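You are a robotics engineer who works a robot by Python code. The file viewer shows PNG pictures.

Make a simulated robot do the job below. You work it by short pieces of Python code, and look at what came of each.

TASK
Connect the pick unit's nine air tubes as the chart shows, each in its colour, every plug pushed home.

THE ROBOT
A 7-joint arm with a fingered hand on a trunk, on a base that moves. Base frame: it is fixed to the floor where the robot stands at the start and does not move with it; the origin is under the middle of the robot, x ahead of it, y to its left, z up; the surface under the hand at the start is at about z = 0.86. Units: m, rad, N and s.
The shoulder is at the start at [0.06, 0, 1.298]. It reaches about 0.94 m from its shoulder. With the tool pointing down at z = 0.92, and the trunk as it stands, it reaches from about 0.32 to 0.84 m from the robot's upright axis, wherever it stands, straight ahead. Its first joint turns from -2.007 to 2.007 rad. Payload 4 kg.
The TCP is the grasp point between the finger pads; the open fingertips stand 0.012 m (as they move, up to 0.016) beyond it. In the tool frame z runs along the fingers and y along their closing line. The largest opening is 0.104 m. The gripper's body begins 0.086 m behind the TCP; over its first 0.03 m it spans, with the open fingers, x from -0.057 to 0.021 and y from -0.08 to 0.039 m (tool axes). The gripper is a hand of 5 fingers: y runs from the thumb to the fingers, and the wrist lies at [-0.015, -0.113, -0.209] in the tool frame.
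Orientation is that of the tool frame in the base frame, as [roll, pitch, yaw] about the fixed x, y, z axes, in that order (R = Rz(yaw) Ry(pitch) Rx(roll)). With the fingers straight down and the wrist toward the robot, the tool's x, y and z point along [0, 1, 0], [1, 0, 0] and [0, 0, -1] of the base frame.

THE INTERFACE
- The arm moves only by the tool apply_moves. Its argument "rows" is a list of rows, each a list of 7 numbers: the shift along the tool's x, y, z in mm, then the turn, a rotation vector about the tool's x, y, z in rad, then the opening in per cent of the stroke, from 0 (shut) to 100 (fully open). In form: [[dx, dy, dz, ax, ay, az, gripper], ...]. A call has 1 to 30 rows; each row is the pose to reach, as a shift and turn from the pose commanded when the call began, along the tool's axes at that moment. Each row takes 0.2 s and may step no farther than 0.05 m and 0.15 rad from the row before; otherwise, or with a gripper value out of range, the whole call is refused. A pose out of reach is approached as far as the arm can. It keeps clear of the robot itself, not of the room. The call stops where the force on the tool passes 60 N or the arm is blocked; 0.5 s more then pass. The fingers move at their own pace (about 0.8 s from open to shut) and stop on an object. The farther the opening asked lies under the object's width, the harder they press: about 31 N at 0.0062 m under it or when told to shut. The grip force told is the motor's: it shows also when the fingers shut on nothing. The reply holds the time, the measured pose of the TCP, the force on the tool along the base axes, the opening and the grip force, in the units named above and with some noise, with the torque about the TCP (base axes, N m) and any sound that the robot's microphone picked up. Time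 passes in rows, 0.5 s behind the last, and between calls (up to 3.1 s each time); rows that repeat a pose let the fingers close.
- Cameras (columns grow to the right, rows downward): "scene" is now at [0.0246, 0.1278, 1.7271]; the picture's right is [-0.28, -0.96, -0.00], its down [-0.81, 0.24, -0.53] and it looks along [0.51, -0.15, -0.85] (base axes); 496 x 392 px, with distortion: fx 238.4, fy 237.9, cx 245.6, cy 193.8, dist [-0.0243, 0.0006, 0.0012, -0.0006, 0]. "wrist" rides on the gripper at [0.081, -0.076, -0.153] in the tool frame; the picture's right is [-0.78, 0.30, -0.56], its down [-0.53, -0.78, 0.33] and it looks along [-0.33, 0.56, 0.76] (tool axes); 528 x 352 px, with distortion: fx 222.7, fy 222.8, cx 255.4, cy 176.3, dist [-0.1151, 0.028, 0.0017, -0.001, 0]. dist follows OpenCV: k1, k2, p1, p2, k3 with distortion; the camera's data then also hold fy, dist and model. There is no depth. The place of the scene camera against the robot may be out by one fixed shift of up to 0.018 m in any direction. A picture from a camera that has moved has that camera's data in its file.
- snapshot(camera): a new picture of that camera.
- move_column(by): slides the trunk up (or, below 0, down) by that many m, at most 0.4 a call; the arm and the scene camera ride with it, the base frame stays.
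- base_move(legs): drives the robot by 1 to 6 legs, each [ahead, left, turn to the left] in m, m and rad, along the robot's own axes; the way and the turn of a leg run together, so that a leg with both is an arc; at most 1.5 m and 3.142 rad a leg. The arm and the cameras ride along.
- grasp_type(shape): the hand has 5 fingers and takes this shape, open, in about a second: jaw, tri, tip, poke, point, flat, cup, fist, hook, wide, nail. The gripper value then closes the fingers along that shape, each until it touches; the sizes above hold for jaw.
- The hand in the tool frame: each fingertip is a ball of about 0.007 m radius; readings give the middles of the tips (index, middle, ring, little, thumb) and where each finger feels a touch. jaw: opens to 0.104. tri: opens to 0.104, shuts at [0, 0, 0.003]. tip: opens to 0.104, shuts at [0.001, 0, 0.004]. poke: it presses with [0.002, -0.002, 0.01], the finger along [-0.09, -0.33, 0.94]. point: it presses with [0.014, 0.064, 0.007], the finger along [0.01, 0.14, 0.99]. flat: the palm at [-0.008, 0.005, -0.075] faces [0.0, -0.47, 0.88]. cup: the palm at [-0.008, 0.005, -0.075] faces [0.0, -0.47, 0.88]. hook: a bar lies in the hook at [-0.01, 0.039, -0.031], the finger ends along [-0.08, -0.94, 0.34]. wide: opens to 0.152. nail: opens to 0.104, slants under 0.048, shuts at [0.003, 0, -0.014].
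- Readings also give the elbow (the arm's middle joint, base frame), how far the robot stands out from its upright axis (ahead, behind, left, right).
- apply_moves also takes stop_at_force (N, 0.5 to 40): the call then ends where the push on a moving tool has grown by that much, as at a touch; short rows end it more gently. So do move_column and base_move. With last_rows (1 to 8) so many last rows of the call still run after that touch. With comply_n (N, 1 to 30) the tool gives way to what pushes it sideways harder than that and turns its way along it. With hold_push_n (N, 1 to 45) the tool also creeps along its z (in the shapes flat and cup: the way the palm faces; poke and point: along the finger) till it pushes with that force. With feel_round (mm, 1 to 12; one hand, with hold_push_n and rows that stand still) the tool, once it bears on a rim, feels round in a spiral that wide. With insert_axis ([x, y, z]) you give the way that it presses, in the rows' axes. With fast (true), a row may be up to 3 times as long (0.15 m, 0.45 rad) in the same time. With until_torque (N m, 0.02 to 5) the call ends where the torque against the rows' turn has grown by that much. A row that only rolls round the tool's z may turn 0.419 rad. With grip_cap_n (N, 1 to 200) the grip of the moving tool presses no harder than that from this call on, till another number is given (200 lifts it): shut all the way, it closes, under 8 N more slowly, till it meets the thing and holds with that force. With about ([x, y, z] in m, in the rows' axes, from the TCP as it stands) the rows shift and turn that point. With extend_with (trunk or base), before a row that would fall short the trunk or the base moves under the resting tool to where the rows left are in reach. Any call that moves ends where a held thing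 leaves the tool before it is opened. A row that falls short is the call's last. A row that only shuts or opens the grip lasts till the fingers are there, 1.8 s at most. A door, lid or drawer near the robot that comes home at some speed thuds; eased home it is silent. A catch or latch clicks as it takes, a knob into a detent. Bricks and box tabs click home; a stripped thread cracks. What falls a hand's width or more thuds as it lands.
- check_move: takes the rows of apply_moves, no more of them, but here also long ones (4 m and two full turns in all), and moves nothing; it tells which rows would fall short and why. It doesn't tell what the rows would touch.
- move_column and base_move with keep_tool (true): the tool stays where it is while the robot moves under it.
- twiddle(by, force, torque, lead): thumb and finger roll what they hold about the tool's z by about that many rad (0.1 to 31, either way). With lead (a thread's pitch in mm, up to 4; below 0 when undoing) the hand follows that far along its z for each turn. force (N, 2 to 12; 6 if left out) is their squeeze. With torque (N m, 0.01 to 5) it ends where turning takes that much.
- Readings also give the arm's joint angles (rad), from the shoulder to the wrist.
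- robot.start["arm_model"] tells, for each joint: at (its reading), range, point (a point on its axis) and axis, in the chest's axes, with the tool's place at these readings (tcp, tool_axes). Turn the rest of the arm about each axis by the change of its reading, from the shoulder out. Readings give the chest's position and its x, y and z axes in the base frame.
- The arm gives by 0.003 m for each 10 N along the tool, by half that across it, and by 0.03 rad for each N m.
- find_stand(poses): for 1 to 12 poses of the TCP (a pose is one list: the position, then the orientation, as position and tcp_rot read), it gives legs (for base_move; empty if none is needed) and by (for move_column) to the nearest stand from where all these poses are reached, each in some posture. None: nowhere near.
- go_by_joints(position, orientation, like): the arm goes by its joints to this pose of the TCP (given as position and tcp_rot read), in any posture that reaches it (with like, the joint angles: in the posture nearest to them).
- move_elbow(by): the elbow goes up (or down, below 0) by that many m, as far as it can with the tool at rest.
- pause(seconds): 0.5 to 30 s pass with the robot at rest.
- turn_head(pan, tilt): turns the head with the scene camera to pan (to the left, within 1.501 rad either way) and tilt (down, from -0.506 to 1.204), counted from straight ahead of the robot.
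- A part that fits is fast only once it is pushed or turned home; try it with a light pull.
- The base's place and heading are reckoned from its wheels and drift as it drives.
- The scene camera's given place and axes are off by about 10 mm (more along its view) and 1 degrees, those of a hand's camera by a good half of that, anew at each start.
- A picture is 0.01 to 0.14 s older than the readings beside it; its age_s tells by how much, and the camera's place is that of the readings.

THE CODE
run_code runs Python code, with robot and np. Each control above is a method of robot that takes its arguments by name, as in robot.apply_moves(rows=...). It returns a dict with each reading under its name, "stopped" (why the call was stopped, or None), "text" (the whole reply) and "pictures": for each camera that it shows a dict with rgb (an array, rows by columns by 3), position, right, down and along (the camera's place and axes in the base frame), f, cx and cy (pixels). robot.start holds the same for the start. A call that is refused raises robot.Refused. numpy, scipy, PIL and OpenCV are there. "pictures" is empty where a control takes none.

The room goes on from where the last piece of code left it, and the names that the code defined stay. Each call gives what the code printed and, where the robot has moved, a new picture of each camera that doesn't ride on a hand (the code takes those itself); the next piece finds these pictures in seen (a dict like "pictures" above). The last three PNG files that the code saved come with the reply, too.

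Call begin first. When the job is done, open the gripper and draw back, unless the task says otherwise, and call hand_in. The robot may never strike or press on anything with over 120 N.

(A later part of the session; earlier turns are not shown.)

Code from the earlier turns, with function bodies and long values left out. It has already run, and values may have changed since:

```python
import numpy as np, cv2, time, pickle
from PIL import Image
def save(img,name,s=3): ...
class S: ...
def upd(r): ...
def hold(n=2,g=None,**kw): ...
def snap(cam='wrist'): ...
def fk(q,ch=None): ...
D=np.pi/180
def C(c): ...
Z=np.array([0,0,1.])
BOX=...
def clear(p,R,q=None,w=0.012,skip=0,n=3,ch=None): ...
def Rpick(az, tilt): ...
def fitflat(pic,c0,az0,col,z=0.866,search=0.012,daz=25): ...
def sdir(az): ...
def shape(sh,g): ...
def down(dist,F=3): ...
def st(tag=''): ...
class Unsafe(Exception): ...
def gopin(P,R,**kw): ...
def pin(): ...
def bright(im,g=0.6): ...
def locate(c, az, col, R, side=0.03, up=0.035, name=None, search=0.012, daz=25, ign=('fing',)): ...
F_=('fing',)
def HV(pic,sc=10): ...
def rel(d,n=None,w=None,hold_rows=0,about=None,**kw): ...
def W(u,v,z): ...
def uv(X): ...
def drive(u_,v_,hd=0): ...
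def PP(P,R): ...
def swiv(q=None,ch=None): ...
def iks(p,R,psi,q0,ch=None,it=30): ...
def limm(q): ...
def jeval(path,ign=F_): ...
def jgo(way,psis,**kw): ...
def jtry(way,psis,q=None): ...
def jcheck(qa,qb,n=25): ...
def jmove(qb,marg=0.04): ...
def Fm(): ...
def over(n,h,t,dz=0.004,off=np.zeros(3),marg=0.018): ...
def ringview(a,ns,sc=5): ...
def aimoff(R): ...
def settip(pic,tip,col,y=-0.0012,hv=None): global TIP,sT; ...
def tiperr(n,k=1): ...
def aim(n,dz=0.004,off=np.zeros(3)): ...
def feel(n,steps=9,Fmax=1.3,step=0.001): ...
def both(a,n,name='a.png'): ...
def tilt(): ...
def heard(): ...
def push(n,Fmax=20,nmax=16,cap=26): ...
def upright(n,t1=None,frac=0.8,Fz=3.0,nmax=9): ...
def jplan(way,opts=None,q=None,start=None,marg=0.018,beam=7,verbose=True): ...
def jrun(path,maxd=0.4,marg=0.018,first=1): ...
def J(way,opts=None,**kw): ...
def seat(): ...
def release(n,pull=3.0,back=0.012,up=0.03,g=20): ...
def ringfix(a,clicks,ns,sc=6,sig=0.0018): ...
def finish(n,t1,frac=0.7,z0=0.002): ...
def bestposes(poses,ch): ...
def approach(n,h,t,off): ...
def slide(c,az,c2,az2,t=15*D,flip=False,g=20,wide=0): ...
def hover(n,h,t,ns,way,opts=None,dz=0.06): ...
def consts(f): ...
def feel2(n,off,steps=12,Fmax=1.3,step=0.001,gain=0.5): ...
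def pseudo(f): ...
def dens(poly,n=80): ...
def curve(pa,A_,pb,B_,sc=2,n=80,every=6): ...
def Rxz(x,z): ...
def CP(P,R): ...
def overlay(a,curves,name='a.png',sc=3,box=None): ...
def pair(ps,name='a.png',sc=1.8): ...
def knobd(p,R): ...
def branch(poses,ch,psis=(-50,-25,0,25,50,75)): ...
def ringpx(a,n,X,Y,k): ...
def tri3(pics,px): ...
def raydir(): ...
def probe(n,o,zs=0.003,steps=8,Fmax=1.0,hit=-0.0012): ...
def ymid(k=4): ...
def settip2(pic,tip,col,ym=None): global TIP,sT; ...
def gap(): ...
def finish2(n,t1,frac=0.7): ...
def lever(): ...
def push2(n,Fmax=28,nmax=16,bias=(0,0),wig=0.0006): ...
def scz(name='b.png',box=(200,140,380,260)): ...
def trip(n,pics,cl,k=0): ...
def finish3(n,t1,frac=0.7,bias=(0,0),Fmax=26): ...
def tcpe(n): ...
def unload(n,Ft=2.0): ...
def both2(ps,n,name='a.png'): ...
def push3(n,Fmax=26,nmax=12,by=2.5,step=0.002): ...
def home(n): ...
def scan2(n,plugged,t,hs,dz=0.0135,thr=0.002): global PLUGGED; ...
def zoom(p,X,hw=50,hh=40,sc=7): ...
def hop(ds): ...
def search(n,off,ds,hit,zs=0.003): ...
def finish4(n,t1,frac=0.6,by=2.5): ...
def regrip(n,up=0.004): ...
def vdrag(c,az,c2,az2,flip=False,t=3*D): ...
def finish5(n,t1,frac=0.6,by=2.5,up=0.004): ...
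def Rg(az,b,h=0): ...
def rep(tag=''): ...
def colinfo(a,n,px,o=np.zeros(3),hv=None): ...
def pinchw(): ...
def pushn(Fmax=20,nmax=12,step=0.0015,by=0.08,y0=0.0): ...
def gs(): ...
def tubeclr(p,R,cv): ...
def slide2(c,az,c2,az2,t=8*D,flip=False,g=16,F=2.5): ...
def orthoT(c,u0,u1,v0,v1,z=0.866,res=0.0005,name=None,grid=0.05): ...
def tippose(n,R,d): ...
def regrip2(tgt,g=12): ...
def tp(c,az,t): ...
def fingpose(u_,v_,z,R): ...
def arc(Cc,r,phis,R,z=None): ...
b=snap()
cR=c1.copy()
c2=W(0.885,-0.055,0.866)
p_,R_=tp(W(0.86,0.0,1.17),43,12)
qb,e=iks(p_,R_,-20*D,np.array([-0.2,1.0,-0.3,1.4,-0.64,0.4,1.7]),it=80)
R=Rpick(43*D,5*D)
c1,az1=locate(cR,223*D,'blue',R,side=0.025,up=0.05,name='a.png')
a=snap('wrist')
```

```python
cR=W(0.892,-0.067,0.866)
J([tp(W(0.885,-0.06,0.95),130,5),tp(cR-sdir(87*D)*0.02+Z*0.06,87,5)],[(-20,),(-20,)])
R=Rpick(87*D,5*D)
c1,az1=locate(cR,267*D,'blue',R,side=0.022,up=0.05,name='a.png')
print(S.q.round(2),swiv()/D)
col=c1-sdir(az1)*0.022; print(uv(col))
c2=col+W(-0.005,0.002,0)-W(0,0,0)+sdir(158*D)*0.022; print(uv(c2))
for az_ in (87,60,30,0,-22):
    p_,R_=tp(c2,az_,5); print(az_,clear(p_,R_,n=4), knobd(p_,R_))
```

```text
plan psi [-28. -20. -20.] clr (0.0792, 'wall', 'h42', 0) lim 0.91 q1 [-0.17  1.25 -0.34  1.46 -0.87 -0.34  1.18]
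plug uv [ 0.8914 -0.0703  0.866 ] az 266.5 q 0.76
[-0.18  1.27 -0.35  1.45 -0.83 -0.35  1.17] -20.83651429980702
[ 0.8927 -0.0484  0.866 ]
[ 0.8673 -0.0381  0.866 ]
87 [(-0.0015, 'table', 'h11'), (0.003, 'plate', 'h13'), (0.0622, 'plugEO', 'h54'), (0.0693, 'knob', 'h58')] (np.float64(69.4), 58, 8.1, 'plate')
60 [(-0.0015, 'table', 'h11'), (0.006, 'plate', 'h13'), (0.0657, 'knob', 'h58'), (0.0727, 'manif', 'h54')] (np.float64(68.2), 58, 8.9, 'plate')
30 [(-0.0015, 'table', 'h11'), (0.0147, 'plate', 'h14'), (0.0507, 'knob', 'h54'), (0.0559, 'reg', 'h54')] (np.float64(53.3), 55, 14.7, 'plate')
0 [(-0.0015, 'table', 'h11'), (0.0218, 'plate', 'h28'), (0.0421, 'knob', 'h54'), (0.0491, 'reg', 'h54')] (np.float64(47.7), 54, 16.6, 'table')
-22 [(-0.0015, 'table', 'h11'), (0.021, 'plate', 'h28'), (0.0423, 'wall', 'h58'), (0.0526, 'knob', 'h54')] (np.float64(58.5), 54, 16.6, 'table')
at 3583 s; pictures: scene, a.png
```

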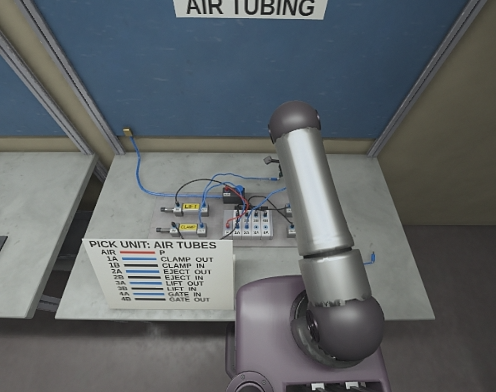

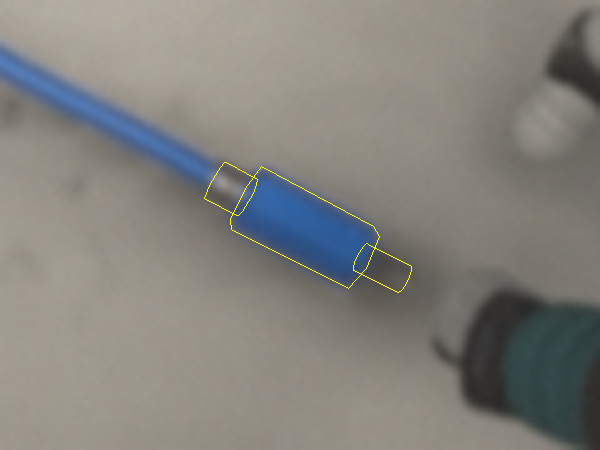

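```python
slide2(c1,az1,c2,157*D,t=5*D,flip=True,g=19)
print(S.q.round(2),swiv()/D)
hold(3); a=snap('wrist'); save(a['rgb'],'b.png',2)
orthoT(C(a),0.78,1.02,-0.18,0.15,name='c.png')
```

```text
down: z 0.8716 stopped None
slide uv [ 0.8926 -0.0708  0.8739] F [0.08, 0.03, 0.63] w 0.0059 gf 3.7 touch [[0.0012, 0.007, 0.0065], None, None, None, [0.0004, -0.0066, 0.0061]] stop None
slid uv [ 0.8654 -0.0374  0.874 ] F [0.0, -0.4, 2.4] w 0.0057 gf 4.2 touch [[0.0001, 0.007, 0.0063], None, None, None, [0.0009, -0.0056, 0.0054]] stop None
[-0.56  1.6  -0.77  0.82  0.29  1.23  2.23] -46.87601242220404
at 3604 s; pictures: scene, b.png, c.png
```

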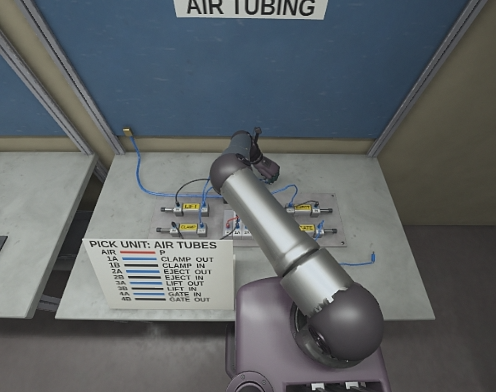

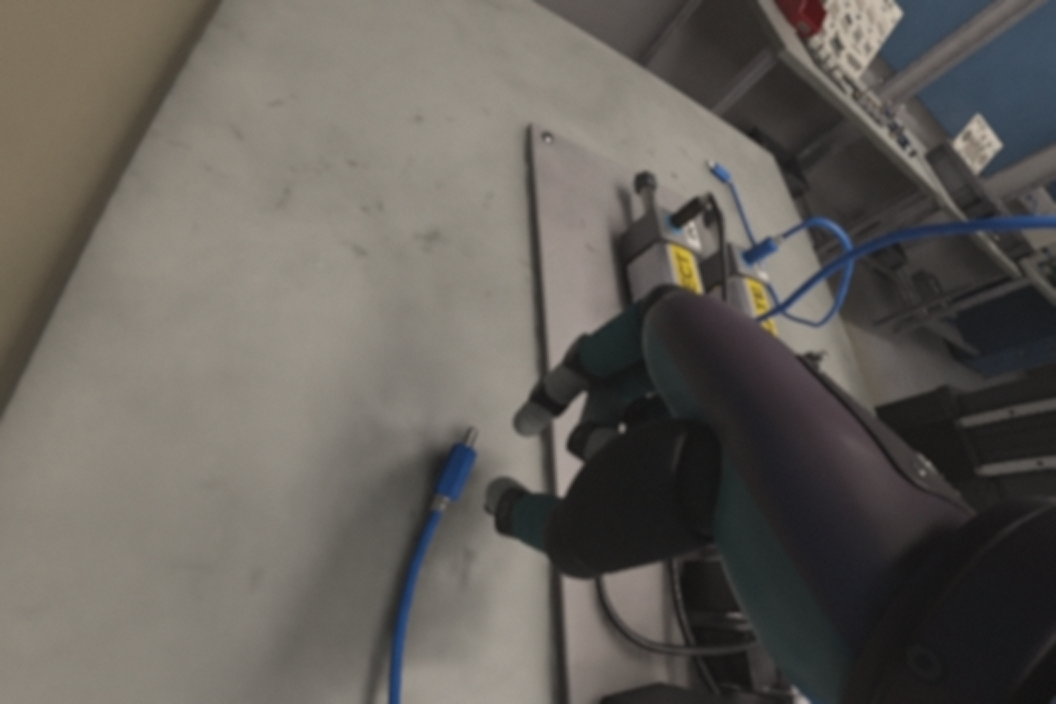

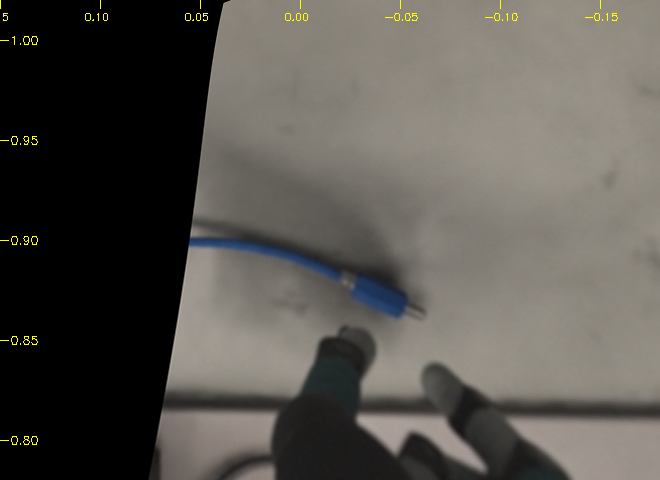

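```python
print(S.r['text'][-900:])
J([tp(W(0.875,-0.04,0.99),10,5),tp(W(0.86,-0.04,1.03),60,5)],[(-40,-20),(-20,)])
print(S.q.round(2))
for k in BOX: print(k, BOX[k]) if isinstance(BOX,dict) else None
```

```text
time_s: 3604.2
position: [0.8603, 0.1365, 0.9183]
tcp_rot: [3.139, -0.088, -0.186]
force: [0.4, 0.7, 0.3]
mean force: [0.07, -0.11, -0.08]
wrist_torque: [0.0, 0.03, -0.02]
gripper_width: 0.0217
grip_force: 0.1
shape: tip
fingertips: [[-0.0006, 0.0171, 0.0033], [-0.008, -0.0029, -0.0475], [-0.0249, -0.006, -0.0553], [-0.0355, -0.0074, -0.0622], [-0.001, -0.018, 0.003]]
joint angles: [-0.56, 1.599, -0.766, 0.817, 0.291, 1.23, 2.229]
elbow: [0.558, 0.2161, 1.3171]
joints allow a turn about the tool's z of: [0.873, -4.887]
trunk travel left (down, up): [-0.906, 0.084]
robot x, y, heading: [0.2426, -0.0419, 0.213]
stands out: [0.705, 0.276, 0.276, 0.276]
chest position: [0.2487, -0.0401, 1.3271]
chest axes: [[0.9769, 0.2137, -0.0021], [-0.2137, 0.9769, -0.0015], [0.0018, 0.0019, 1.0]]
head pan, tilt: [0.002, 0.998]
plan psi [-47. -20. -20.] clr (0.0511, 'wall', 'h58', 0) lim 0.83 q1 [-0.46  0.97 -0.42  1.68 -1.26  0.07  2.11]
[-0.47  0.96 -0.42  1.68 -1.18  0.08  2.02]
table ([0.323, -0.578, 0.8], [1.05, 0.72, 0.86])
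plate ([0.574, -0.326, 0.8], [0.83, 0.456, 0.872])
manif ([0.603, -0.036, 0.8], [0.732, 0.156, 0.914])
gate ([0.608, -0.23, 0.8], [0.652, -0.092, 0.914])
eject ([0.696, -0.23, 0.8], [0.742, -0.092, 0.914])
clamp ([0.608, 0.22, 0.8], [0.652, 0.358, 0.914])
lift ([0.696, 0.22, 0.8], [0.742, 0.358, 0.914])
reg ([0.757, 0.07, 0.8], [0.803, 0.163, 0.937])
knob ([0.766, 0.079, 0.8], [0.8, 0.113, 0.957])
hose ([0.77, 0.16, 0.8], [0.795, 0.6, 0.9])
wall ([1.03, -0.7, 0.0], [1.5, 1.0, 2.5])
foot ([0.35, 0.107, 0.8], [0.545, 0.532, 0.864])
rodG ([0.619, -0.293, 0.8], [0.641, -0.23, 0.904])
rodE ([0.707, -0.293, 0.8], [0.729, -0.23, 0.904])
rodC ([0.619, 0.358, 0.8], [0.641, 0.421, 0.904])
rodL ([0.707, 0.358, 0.8], [0.729, 0.421, 0.904])
at 3611 s; pictures: scene
```

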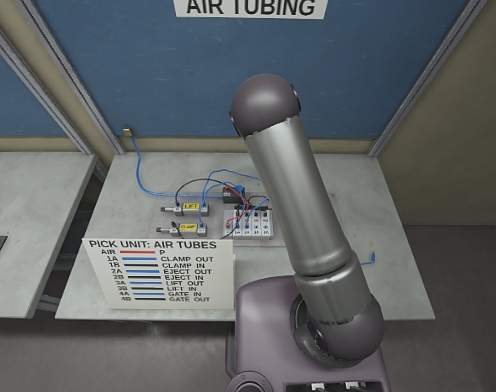

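```python
drive(0.238,-0.081); st()
upd(robot.move_column(by=-0.04)); print(S.r['stopped']); st(); print(uv(fk(S.q)[2][1]))
cR=W(0.871,-0.04,0.866)
J([tp(cR-sdir(66*D)*0.022+Z*0.06,66,5)],[(-20,0)])
R=Rpick(66*D,5*D)
c1,az1=locate(cR,246*D,'blue',R,side=0.022,up=0.05,name='a.png')
a=snap('wrist'); save(a['rgb'],'b.png',2); print(S.q.round(2),swiv()/D)
orthoT(C(a),0.78,1.02,-0.18,0.2,name='c.png')
```

```text
base (array([ 0.2426, -0.0829]), np.float64(0.0035537524426190736)) None
 uv [ 0.8741 -0.0401  1.0334] F [0.6, -0.3, 0.9] w 0.0217 gf 0.2 touch None stop None
None
 uv [ 0.8724 -0.0403  0.9933] F [0.2, 0.2, 0.0] w 0.0217 gf 0.1 touch None stop None
[ 0.3026 -0.0816  1.2869]
plan psi [-21.   0.] clr (0.1124, 'wall', 'h6', 0) lim 0.22 q1 [-0.08  1.06 -0.    1.68 -2.29  0.31  2.77]
plug uv [ 0.875  -0.0392  0.866 ] az 246.9 q 0.74
[-0.    1.08  0.1   1.68 -2.27  0.37  2.68] 5.4786046993207185
at 3619 s; pictures: scene, a.png, b.png, c.png
```

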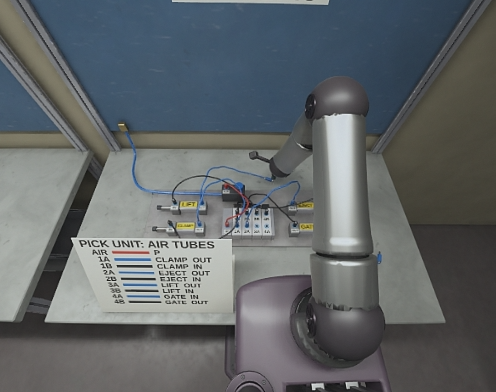

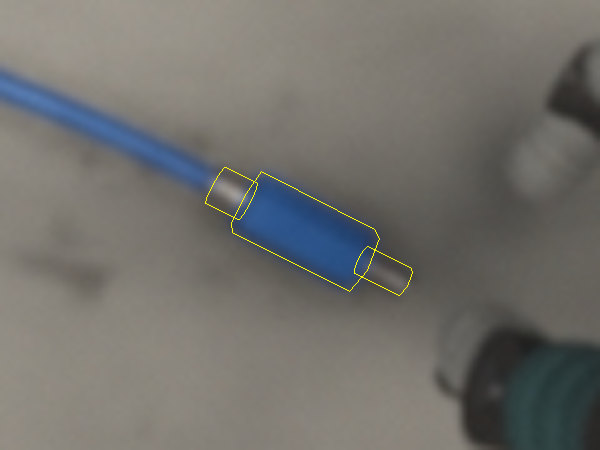

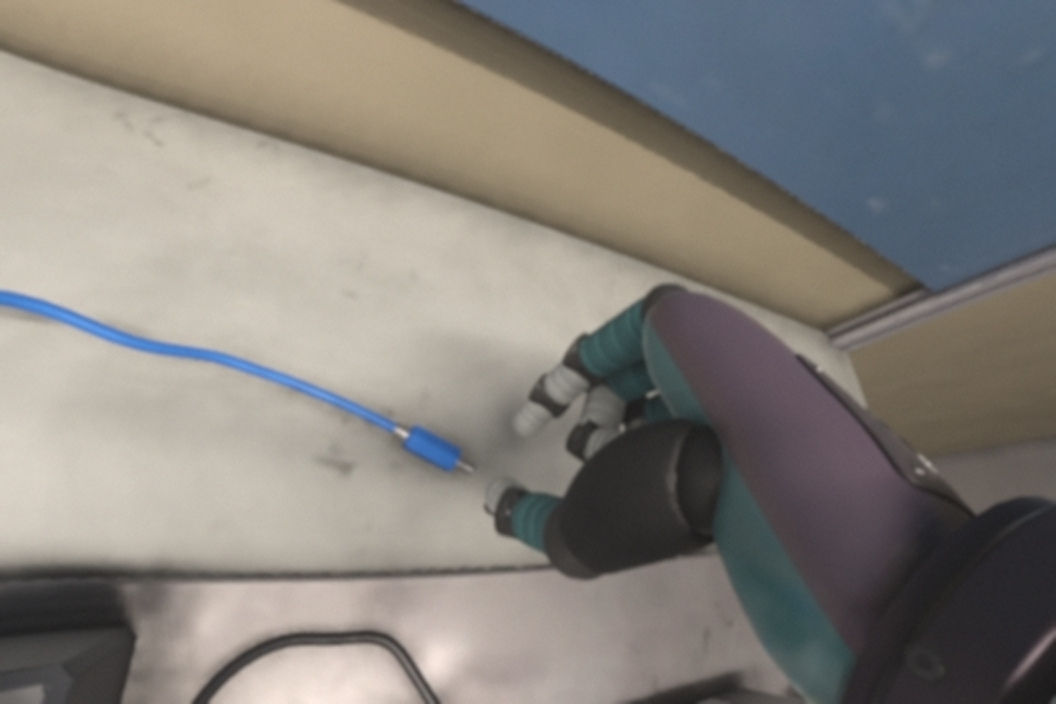

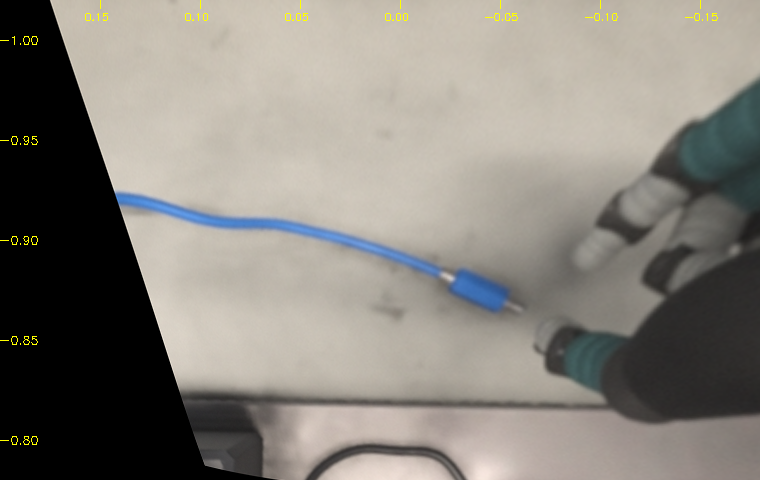

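```python
sh=fk(S.q)[2][1]
def wd(p,R): return round(float(np.linalg.norm(p+R@np.array([-0.015,-0.113,-0.209])-sh)),3)
for c_ in [W(0.868,0.02,0.866),W(0.868,0.04,0.866),W(0.875,0.06,0.866)]:
    print(uv(c_))
    for az_,t_ in ((20,0),(0,-5),(-20,0),(-20,5)):
        p_,R_=tp(c_,az_,t_); print('  tip',az_,t_,wd(p_,R_),clear(p_,R_,n=4)[1:])
    for az_,t_ in ((220,-10),(210,-5),(200,0),(165,14)):
        p_,R_=PP(c_,Rpick(az_*D,t_*D)); print('  nail',az_,t_,wd(p_,R_),clear(p_,R_,n=4)[1:])
```

```text
[0.868 0.02  0.866]
  tip 20 0 0.588 [(0.0187, 'knob', 'h54'), (0.0211, 'plate', 'h13'), (0.0346, 'reg', 'h54')]
  tip 0 -5 0.641 [(0.0286, 'plate', 'h28'), (0.0388, 'wall', 'h58'), (0.0396, 'knob', 'h45')]
  tip -20 0 0.66 [(0.0238, 'plate', 'h28'), (0.0295, 'wall', 'h58'), (0.0304, 'reg', 'h37')]
  tip -20 5 0.647 [(0.021, 'plate', 'h28'), (0.0222, 'knob', 'h44'), (0.0266, 'reg', 'h37')]
  nail 220 -10 0.664 [(0.0017, 'plate', 'h5'), (0.0285, 'reg', 'h6'), (0.0367, 'knob', 'h6')]
  nail 210 -5 0.661 [(0.0069, 'plate', 'h5'), (0.0306, 'reg', 'h6'), (0.0377, 'knob', 'h6')]
  nail 200 0 0.659 [(0.0127, 'plate', 'h6'), (0.0362, 'reg', 'h6'), (0.0421, 'knob', 'h6')]
  nail 165 14 0.642 [(0.0197, 'plate', 'h14'), (0.0649, 'reg', 'h5'), (0.0698, 'knob', 'h6')]
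[0.868 0.04  0.866]
  tip 20 0 0.595 [(0.0182, 'knob', 'h54'), (0.0211, 'plate', 'h13'), (0.0336, 'plugAIR', 'h54')]
  tip 0 -5 0.648 [(0.0262, 'reg', 'h37'), (0.0286, 'plate', 'h28'), (0.0313, 'knob', 'h44')]
  tip -20 0 0.666 [(0.0194, 'reg', 'h37'), (0.0224, 'knob', 'h43'), (0.0238, 'plate', 'h28')]
  tip -20 5 0.654 [(0.0136, 'knob', 'h43'), (0.015, 'reg', 'h37'), (0.021, 'plate', 'h28')]
  nail 220 -10 0.664 [(0.0017, 'plate', 'h5'), (0.0203, 'reg', 'h8'), (0.0256, 'knob', 'h6')]
  nail 210 -5 0.661 [(0.0069, 'plate', 'h5'), (0.025, 'reg', 'h10'), (0.0301, 'knob', 'h8')]
  nail 200 0 0.659 [(0.0127, 'plate', 'h6'), (0.0325, 'reg', 'h10'), (0.0369, 'knob', 'h9')]
  nail 165 14 0.642 [(0.0197, 'plate', 'h14'), (0.0613, 'reg', 'h1'), (0.0656, 'knob', 'h3')]
[0.875 0.06  0.866]
  tip 20 0 0.609 [(0.022, 'knob', 'h44'), (0.0254, 'reg', 'h37'), (0.0274, 'plugAIR', 'h54')]
  tip 0 -5 0.662 [(0.0248, 'reg', 'h37'), (0.0296, 'knob', 'h37'), (0.0317, 'plate', 'h28')]
  tip -20 0 0.68 [(0.0173, 'reg', 'h40'), (0.0206, 'knob', 'h43'), (0.0225, 'wall', 'h58')]
  tip -20 5 0.668 [(0.0096, 'reg', 'h42'), (0.0115, 'knob', 'h43'), (0.0221, 'plate', 'h28')]
  nail 220 -10 0.672 [(0.0066, 'plate', 'h6'), (0.0234, 'reg', 'h10'), (0.0274, 'knob', 'h10')]
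  nail 210 -5 0.669 [(0.0117, 'plate', 'h6'), (0.0304, 'reg', 'h10'), (0.0334, 'knob', 'h10')]
  nail 200 0 0.667 [(0.0185, 'plate', 'h6'), (0.0393, 'reg', 'h10'), (0.0423, 'knob', 'h10')]
  nail 165 14 0.648 [(0.0267, 'plate', 'h14'), (0.0626, 'reg', 'h11'), (0.0688, 'knob', 'h11')]
at 3619 s; pictures: none, as the robot has not moved
```

```python
def slide3(c,az,ways,t=5*D,flip=True,g=19,F=2.5):
    f=np.pi if flip else 0
    R=Rpick(az+f,t)
    gopin(c+Z*0.035,R,ign=F_); gopin(c+Z*0.017,R,ign=F_); down(0.018,F)
    if S.p[2]>0.876: raise Unsafe('high')
    hold(6,0,grip_cap_n=4); st('slide')
    if S.r['gripper_width']<0.002:
        hold(4,g); rel(Z*0.04); raise Unsafe('empty')
    z=pin()[2]+0.0003
    for c2,az2,t2 in ways:
        try: gopin(np.array([c2[0],c2[1],z]),Rpick(az2*D+f,t2*D),ign=F_,ds=0.007,da=0.05,chunk=30,marg=0.012)
        except Unsafe as e: print(e); break
        st('slid'); print(S.q.round(2))
    hold(2); b=snap('wrist')
    hold(4,g); rel(Z*0.02,n=3); rel(Z*0.025,n=3)
    return b
J([tp(c1+Z*0.04,67,5)],[(-20,)]); print(S.q.round(2))
b=slide3(c1,az1,[(W(0.915,0.025,0),215,5),(W(0.90,0.05,0),185,2),(W(0.868,0.042,0),172,-3)])
hold(3); a=snap('wrist'); save(a['rgb'],'b.png',2); save(b['rgb'],'a.png',2)
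orthoT(C(a),0.78,1.02,-0.1,0.25,name='c.png')
```

```text
Traceback (most recent call last):
  File "code386", line 17, in <module>
    J([tp(c1+Z*0.04,67,5)],[(-20,)]); print(S.q.round(2))
    ~^^^^^^^^^^^^^^^^^^^^^^^^^^^^^^^
Unsafe: no way to waypoint 0: [(-20, 'lim', np.float64(-0.67), np.float64(0.0))]
at 3619 s; pictures: none, as the robot has not moved
```

```python
path=jplan([tp(c1,67,5),tp(W(0.915,0.025,0.866),35,5),tp(W(0.90,0.05,0.866),5,2),tp(W(0.868,0.042,0.866),-8,-3)],[(5,10),(-10,5),(-20,-10,5),(-30,-20,0)],marg=0.004)
for x in path[::3]: print(x[2].round(2))
```

```text
plan psi [ 5. 10.  5.  5.  0.] clr (0.0374, 'wall', 'h58', 10) lim 0.36 q1 [-0.39  1.53 -0.    0.71 -0.54  1.34  2.33]
[-0.    1.08  0.1   1.68 -2.27  0.37  2.68]
[-0.08  1.25  0.15  1.47 -1.95  0.47  2.5 ]
[-0.28  1.36  0.08  1.15 -1.19  0.72  2.25]
[-0.36  1.46  0.08  0.89 -0.86  1.06  2.28]
[-0.39  1.53 -0.    0.71 -0.54  1.34  2.33]
at 3619 s; pictures: none, as the robot has not moved
```

```python
b=slide3(c1,az1,[(W(0.915,0.025,0),215,5),(W(0.90,0.05,0),185,2),(W(0.868,0.042,0),172,-2)])
hold(3); a=snap('wrist'); save(a['rgb'],'b.png',2); save(b['rgb'],'a.png',2)
orthoT(C(a),0.78,1.02,-0.1,0.25,name='c.png')
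```

```text
down: z 0.8729 stopped None
slide uv [ 0.8757 -0.0413  0.873 ] F [0.06, 0.02, 0.59] w 0.0092 gf 3.9 touch [[0.0006, 0.0068, 0.0039], None, None, None, [-0.0004, -0.0051, 0.0026]] stop None
slid uv [0.9142 0.0243 0.8728] F [-0.9, 0.2, 0.1] w 0.009 gf 4.3 touch [[0.0013, 0.0061, 0.0026], None, None, None, [-0.0003, -0.0083, 0.0055]] stop None
[-0.19  1.37  0.25  1.16 -1.37  0.82  2.3 ]
slid uv [0.8995 0.0513 0.8719] F [-0.5, 1.0, -0.4] w 0.0098 gf 4.3 touch [[0.0009, 0.0057, 0.0024], None, None, None, [0.0004, -0.0057, 0.0032]] stop None
[-0.27  1.52  0.33  0.79 -1.04  1.26  2.38]
slid uv [0.869  0.0429 0.8737] F [-0.3, -0.3, 0.3] w 0.0098 gf 4.2 touch [[0.0017, 0.0058, 0.0024], None, None, None, [0.0001, -0.0058, 0.003]] stop None
[-0.25  1.57  0.4   0.72 -0.97  1.43  2.46]
at 3638 s; pictures: scene, b.png, a.png, c.png
```

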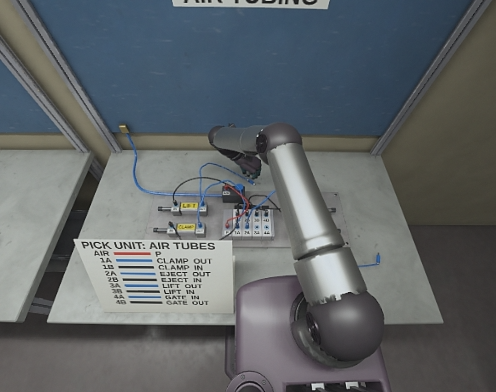

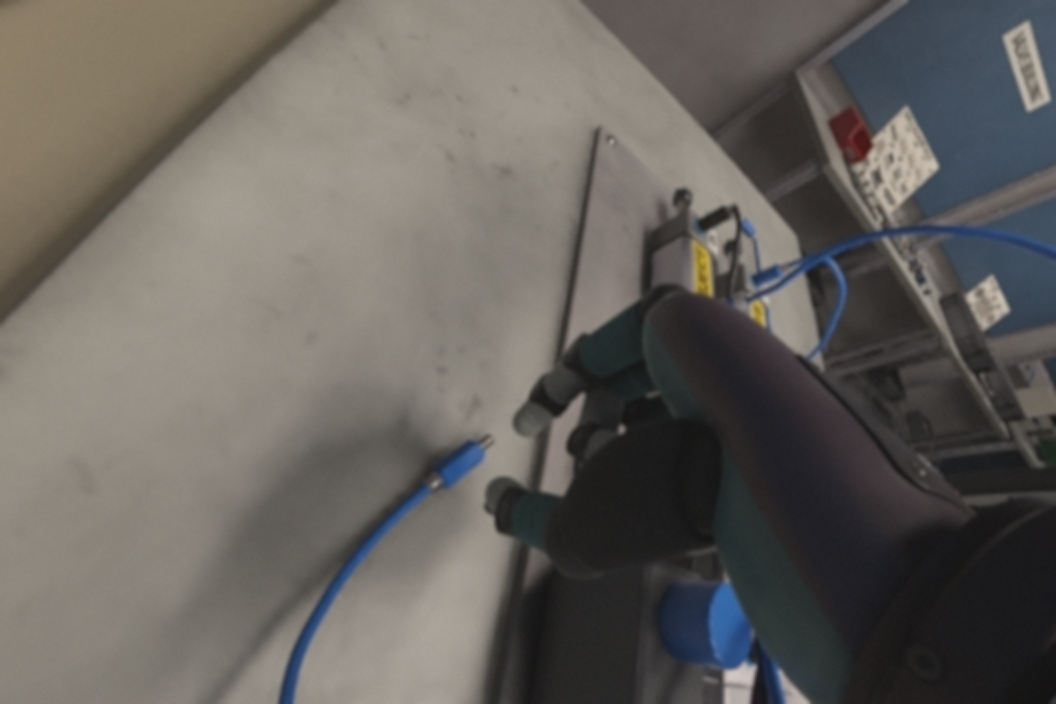

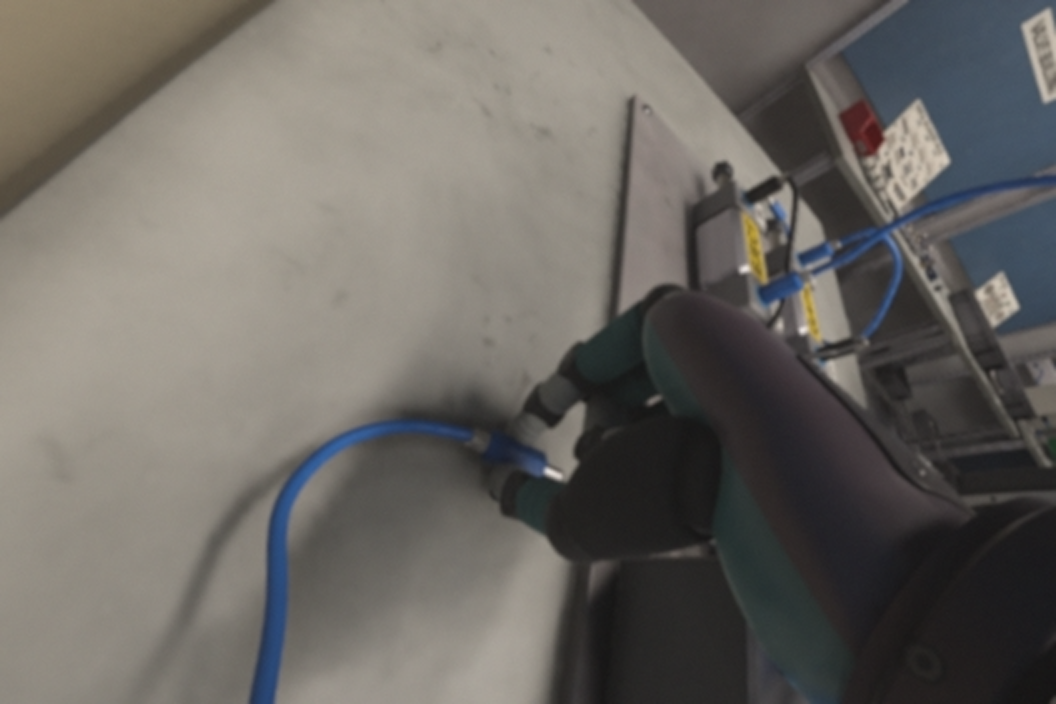

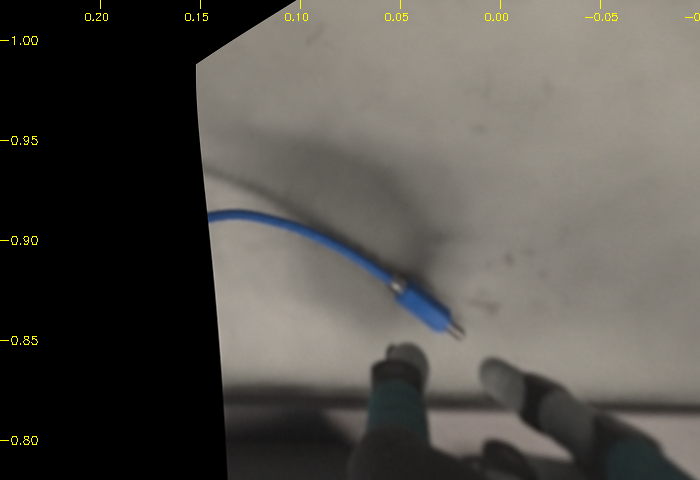

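```python
c1,az1,q_=fitflat(a,W(0.866,0.036,0.866),231*D,'blue'); print(uv(c1),az1/D,q_)
for b_,h_ in [(12,51),(15,51),(15,35),(13,30),(10,10)]:
    R=Rg(az1/D,b_,h_); p_,R_=PP(c1,R)
    out=[]
    for psi in (-40,-20,0):
        q,e=iks(p_,R_,psi*D,np.array([-0.1,1.5,-0.4,0.8,-2.0,-1.4,0.6]),it=80); out.append((q.round(2),round(e,4),round(limm(q),2)))
    print(b_,h_,wd(p_,R_),clear(p_,R_,n=4)[1:]); print('   ',out)
J([tp(W(0.87,0.03,1.0),0,0),tp(W(0.85,0.0,1.11),20,5)],[(0,20),(0,-10,20)])
p_,R_=PP(W(0.85,0.02,1.10),Rg(200,14,30))
qb,e=iks(p_,R_,-20*D,np.array([-0.1,1.0,-0.4,1.2,-2.0,-1.2,0.6]),it=80)
lo=min(fk(S.q+(qb-S.q)*s)[0][2] for s in np.linspace(0,1,20))
print(S.q.round(2),qb.round(2),e,jcheck(S.q,qb),lo)
```

```text
[0.8667 0.0381 0.866 ] 231.6593052923355 0.7654166261607195
12 51 0.676 [(-0.0038, 'plate', 'h5'), (0.0176, 'reg', 'h6'), (0.0253, 'knob', 'h6')]
    [(array([-0.2 ,  1.73, -0.66,  0.48, -1.9 , -1.55,  0.33]), np.float64(0.0), np.float64(0.45)), (array([-0.13,  1.69, -0.33,  0.48, -2.24, -1.47,  0.37]), np.float64(0.0), np.float64(0.45)), (array([-0.05,  1.68, -0.  ,  0.48, -2.59, -1.42,  0.44]), np.float64(0.0), np.float64(0.28))]
15 51 0.67 [(-0.0042, 'plate', 'h5'), (0.0175, 'reg', 'h6'), (0.0253, 'knob', 'h6')]
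    [(array([-0.21,  1.71, -0.66,  0.55, -1.86, -1.52,  0.26]), np.float64(0.0), np.float64(0.48)), (array([-0.13,  1.67, -0.33,  0.55, -2.2 , -1.44,  0.3 ]), np.float64(0.0), np.float64(0.51)), (array([-0.03,  1.65,  0.  ,  0.55, -2.55, -1.38,  0.37]), np.float64(0.0), np.float64(0.31))]
15 35 0.658 [(-0.0048, 'plate', 'h5'), (0.0163, 'reg', 'h6'), (0.024, 'knob', 'h6')]
    [(array([-0.26,  1.66, -0.65,  0.66, -1.88, -1.44,  0.22]), np.float64(0.0), np.float64(0.57)), (array([-0.16,  1.61, -0.33,  0.66, -2.22, -1.34,  0.27]), np.float64(0.0), np.float64(0.63)), (array([-0.05,  1.59,  0.  ,  0.66, -2.58, -1.26,  0.36]), np.float64(0.0), np.float64(0.29))]
13 30 0.661 [(-0.0046, 'plate', 'h5'), (0.0162, 'reg', 'h6'), (0.0238, 'knob', 'h6')]
    [(array([-0.26,  1.66, -0.65,  0.64, -1.92, -1.44,  0.27]), np.float64(0.0), np.float64(0.56)), (array([-0.17,  1.61, -0.33,  0.64, -2.26, -1.35,  0.32]), np.float64(0.0), np.float64(0.6)), (array([-0.06,  1.6 ,  0.  ,  0.64, -2.61, -1.28,  0.41]), np.float64(0.0), np.float64(0.25))]
10 10 0.666 [(-0.0044, 'plate', 'h5'), (0.016, 'reg', 'h6'), (0.0233, 'knob', 'h6')]
    [(array([-0.28,  1.67, -0.65,  0.6 , -1.98, -1.44,  0.36]), np.float64(0.0001), np.float64(0.56)), (array([-0.19,  1.62, -0.32,  0.6 , -2.33, -1.35,  0.42]), np.float64(0.0001), np.float64(0.53)), (array([-0.09,  1.61,  0.  ,  0.6 , -2.68, -1.29,  0.51]), np.float64(0.0), np.float64(0.18))]
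plan psi [23. 20. 20.] clr (0.045, 'wall', 'h58', 0) lim 0.55 q1 [-0.02  0.82  0.49  1.51 -1.15  1.17  2.27]
[-0.08  0.8   0.4   1.52 -1.09  1.13  2.26] [-0.2   0.99 -0.42  1.28 -2.02 -1.33  0.55] 2.4233520328984065e-05 (0.0114, 'wall', 'h6') 1.083919874376451
at 3643 s; pictures: scene
```

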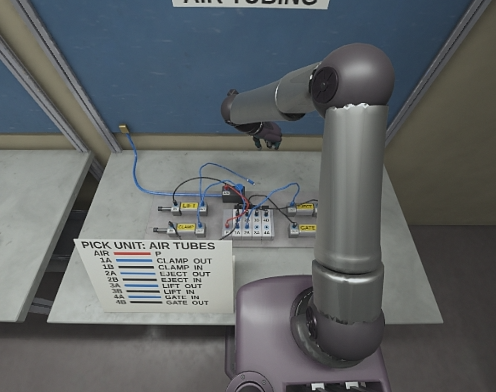

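```python
p_,R_=PP(W(0.86,0.0,1.12),Rg(90,8,0))
qm,e=iks(p_,R_,-20*D,np.array([-0.3,0.8,-0.4,1.6,-1.0,-0.2,1.2]),it=80)
print(qm.round(2),e,jcheck(S.q,qm),jcheck(qm,qb))
for qa_,qb_ in ((S.q,qm),(qm,qb)):
    print(np.array([uv(fk(qa_+(qb_-qa_)*s)[0]) for s in np.linspace(0,1,5)]).round(2))
```

```text
[-0.58  0.72 -0.55  1.85 -0.85 -0.19  1.19] 0.000101049599939283 (0.123, 'wall', 'h6') (0.086, 'wall', 'h35')
[[ 0.85  0.    1.11]
 [ 0.85  0.01  1.08]
 [ 0.85  0.01  1.07]
 [ 0.85  0.    1.08]
 [ 0.86 -0.    1.11]]
[[ 0.86 -0.    1.11]
 [ 0.9   0.03  1.11]
 [ 0.91  0.05  1.11]
 [ 0.89  0.05  1.1 ]
 [ 0.86  0.02  1.09]]
at 3643 s; pictures: none, as the robot has not moved
```

```python
jmove(qm); jmove(qb); shape('nail',18); print(S.q.round(2))
R=Rg(az1/D,14,40)
J([PP(c1+Z*0.12-sdir(az1)*0.015,R),PP(c1+Z*0.06-sdir(az1)*0.015,R)],[(-25,),(-25,)])
c1,az1=locate(c1,az1,'blue',R,side=0.015,up=0.04,name='a.png')
a=snap('wrist'); save(a['rgb'],'b.png',2); print(S.q.round(2),swiv()/D)
orthoT(C(a),0.78,1.02,-0.1,0.25,name='c.png')
```

```text
[-0.22  0.98 -0.44  1.28 -2.   -1.34  0.55]
plan psi [-21. -25. -25.] clr (0.042, 'knob', 'h6', 5) lim 0.51 q1 [-0.21  1.52 -0.42  0.68 -2.15 -1.45  0.32]
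plug uv [0.869  0.0396 0.866 ] az 233.7 q 0.74
[-0.2   1.56 -0.42  0.65 -2.15 -1.44  0.32] -24.892747819294218
at 3658 s; pictures: scene, a.png, b.png, c.png
```

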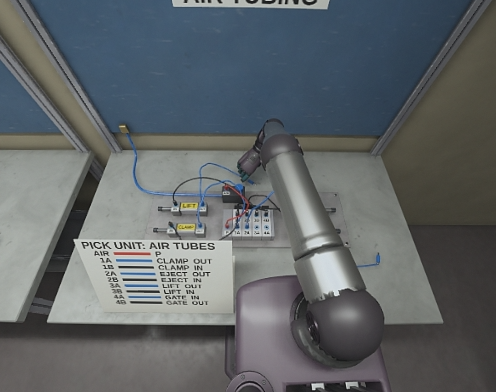

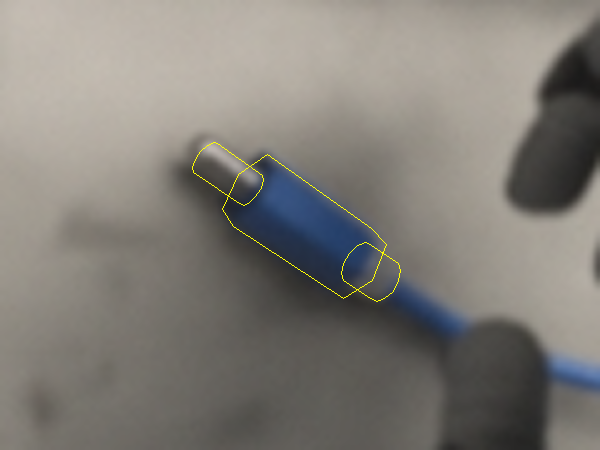

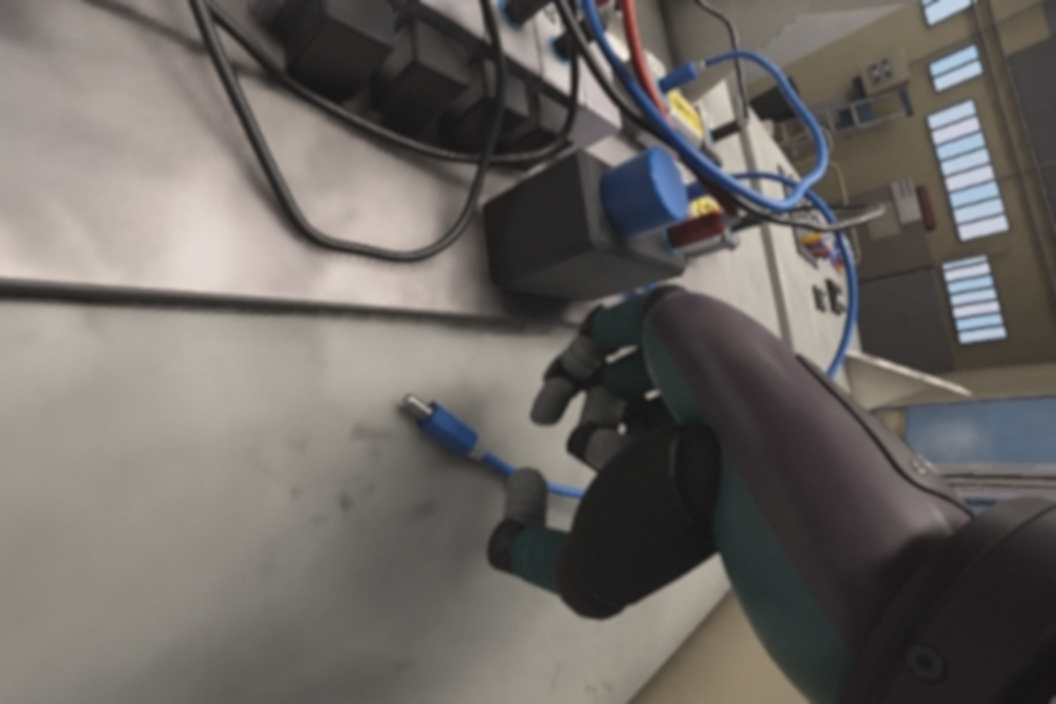

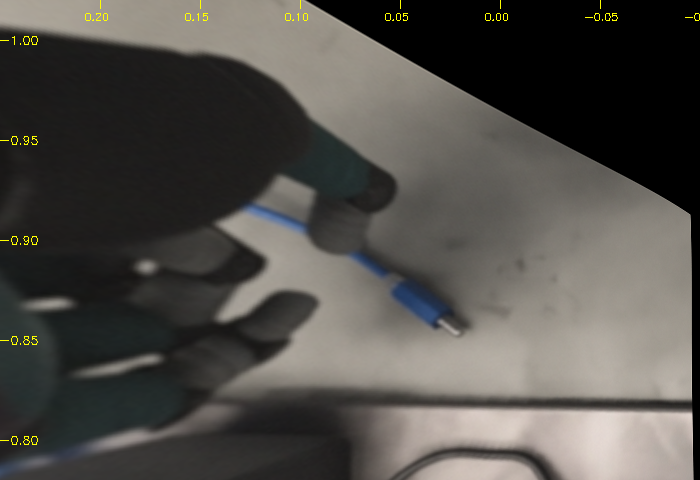

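```python
R=Rg(az1/D,14,44); s=sdir(az1); cc=c1-0.0035*s
print(wd(*PP(cc,R)))
gopin(cc+Z*0.03,R,ign=F_); gopin(cc+Z*0.015,R,ign=F_); print(uv(pin())); down(0.02,3)
hold(3,hold_push_n=3); print(uv(pin()),S.r.get('touch'),Fm())
b=snap('wrist')
Image.fromarray(bright(HV(b).im,0.7)).save('a.png'); save(b['rgb'],'b.png',2); print(S.q.round(2))
```

```text
0.673
[0.871  0.0432 0.881 ]
down: z 0.8555 stopped [[0.0063, 0.0146, -0.0068], None, None, None, None]
[0.8691 0.0421 0.8693] [[0.0067, 0.0142, -0.0068], None, None, None, None] [-0.33 -0.49  1.81]
[-0.18  1.67 -0.42  0.55 -2.14 -1.45  0.29]
at 3663 s; pictures: scene, a.png, b.png
```

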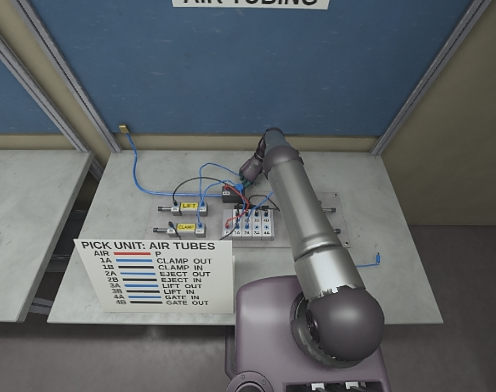

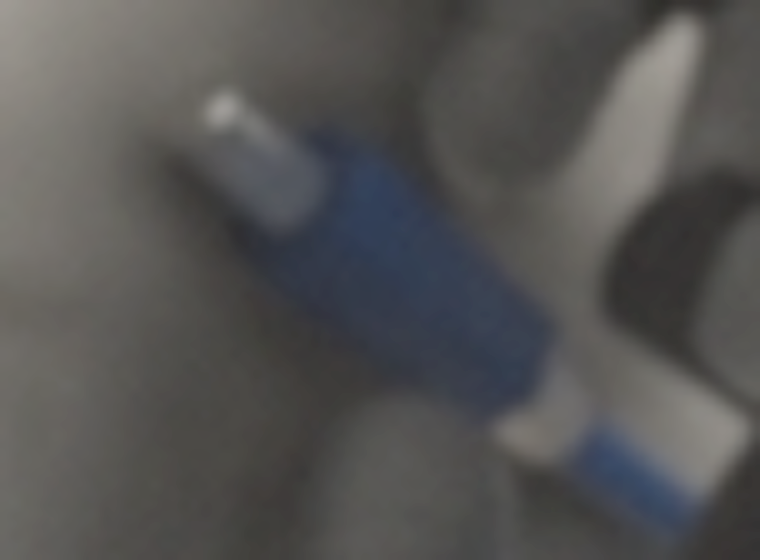

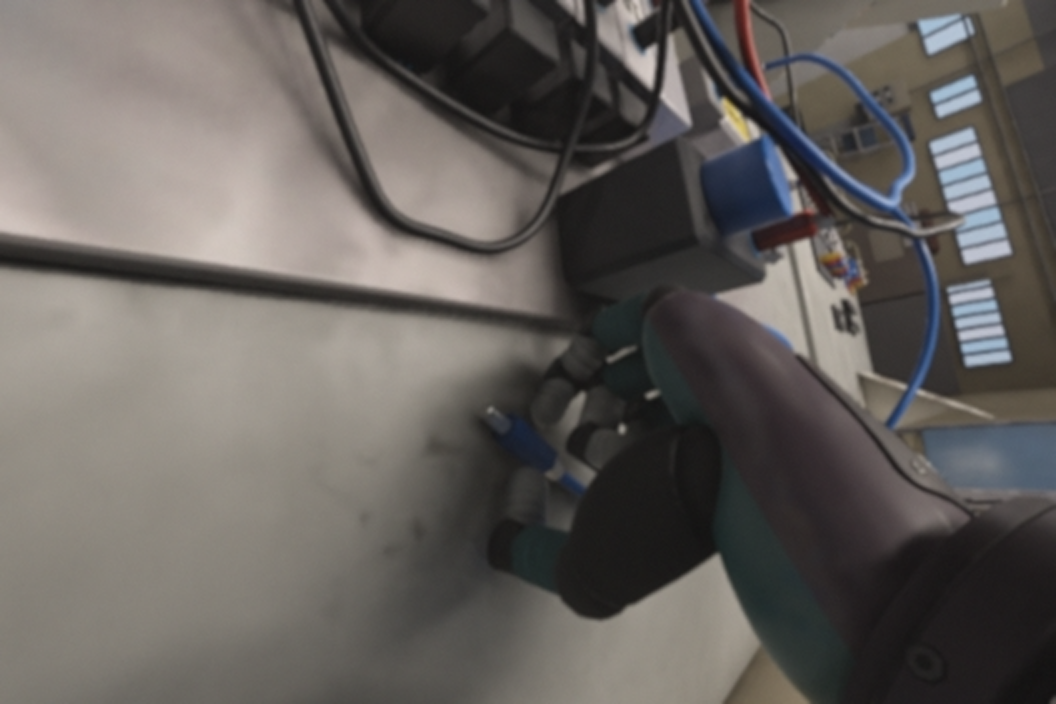

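```python
hold(6,0,grip_cap_n=5,hold_push_n=3); st('shut'); hold(2); st()
b=snap('wrist'); Image.fromarray(bright(HV(b).im,0.7)).save('a.png'); print(uv(pin()),Fm())
```

```text
shut uv [0.8733 0.0465 0.8556] F [-0.25, 0.06, 2.61] w 0.0087 gf 5.1 touch [[0.0038, 0.0075, -0.0108], None, None, None, [0.0035, -0.008, -0.0126]] stop None
 uv [0.8733 0.0465 0.8556] F [-0.85, 0.13, 3.49] w 0.0086 gf 4.9 touch [[0.0039, 0.0069, -0.0119], None, None, None, [0.004, -0.008, -0.0124]] stop None
[0.8694 0.042  0.8691] [-0.85  0.13  3.49]
at 3665 s; pictures: scene, a.png
```

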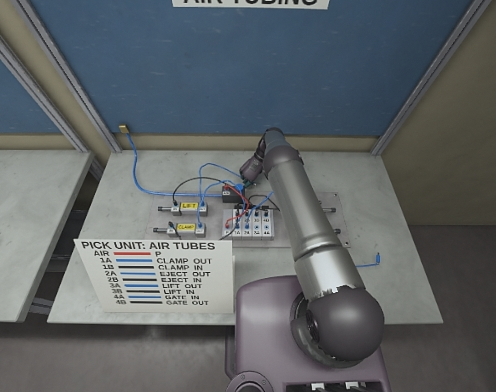

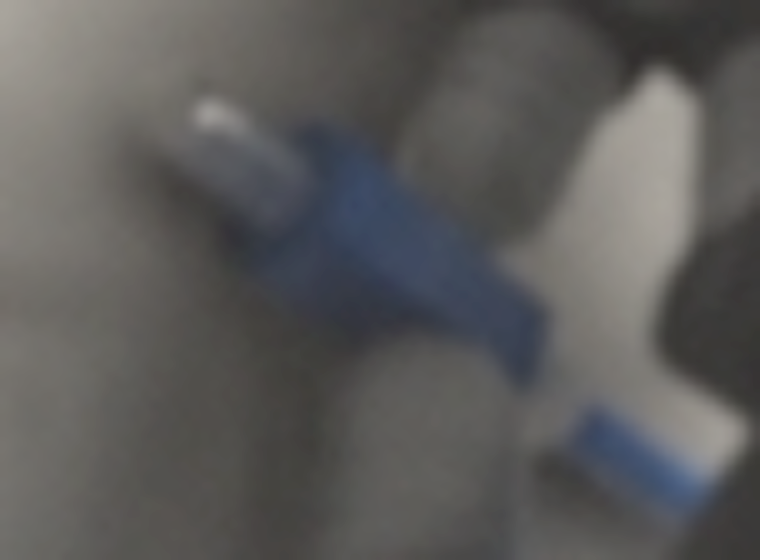

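```python
z=pin()[2]+0.0006
P1=W(0.866,0.04,z); R1_=Rpick(195*D,0*D); P2=W(0.862,0.038,z); R2_=Rpick(172*D,17*D)
print(wd(*PP(P1,R1_)),wd(*PP(P2,R2_)),clear(*PP(P2,R2_),n=4))
gopin(P1,R1_,ign=F_,ds=0.005,da=0.04,chunk=30,marg=0.012); hold(2); st(); b1=snap('wrist')
gopin(P2,R2_,ign=F_,ds=0.005,da=0.04,chunk=30,marg=0.012); hold(2); st(); b2=snap('wrist')
Image.fromarray(np.hstack([bright(HV(p).im,0.7) for p in (b1,b2)])).save('a.png'); save(b2['rgb'],'b.png',2); print(uv(pin()))
```

```text
0.648 0.659 [(0.002, 'table', 'h11'), (0.0186, 'plate', 'h14'), (0.0542, 'reg', 'h2'), (0.0577, 'knob', 'h3')]
 uv [0.8697 0.0421 0.8547] F [-0.36, -0.16, 2.79] w 0.0079 gf 4.9 touch [[0.0023, 0.0061, -0.0103], None, None, None, [0.0031, -0.0079, -0.0119]] stop None
 uv [0.8595 0.0377 0.8552] F [-0.5, 0.31, 2.78] w 0.0081 gf 4.8 touch [[0.003, 0.0062, -0.0108], None, None, None, [0.005, -0.0087, -0.0101]] stop None
[0.8612 0.0374 0.8698]
at 3673 s; pictures: scene, a.png, b.png
```

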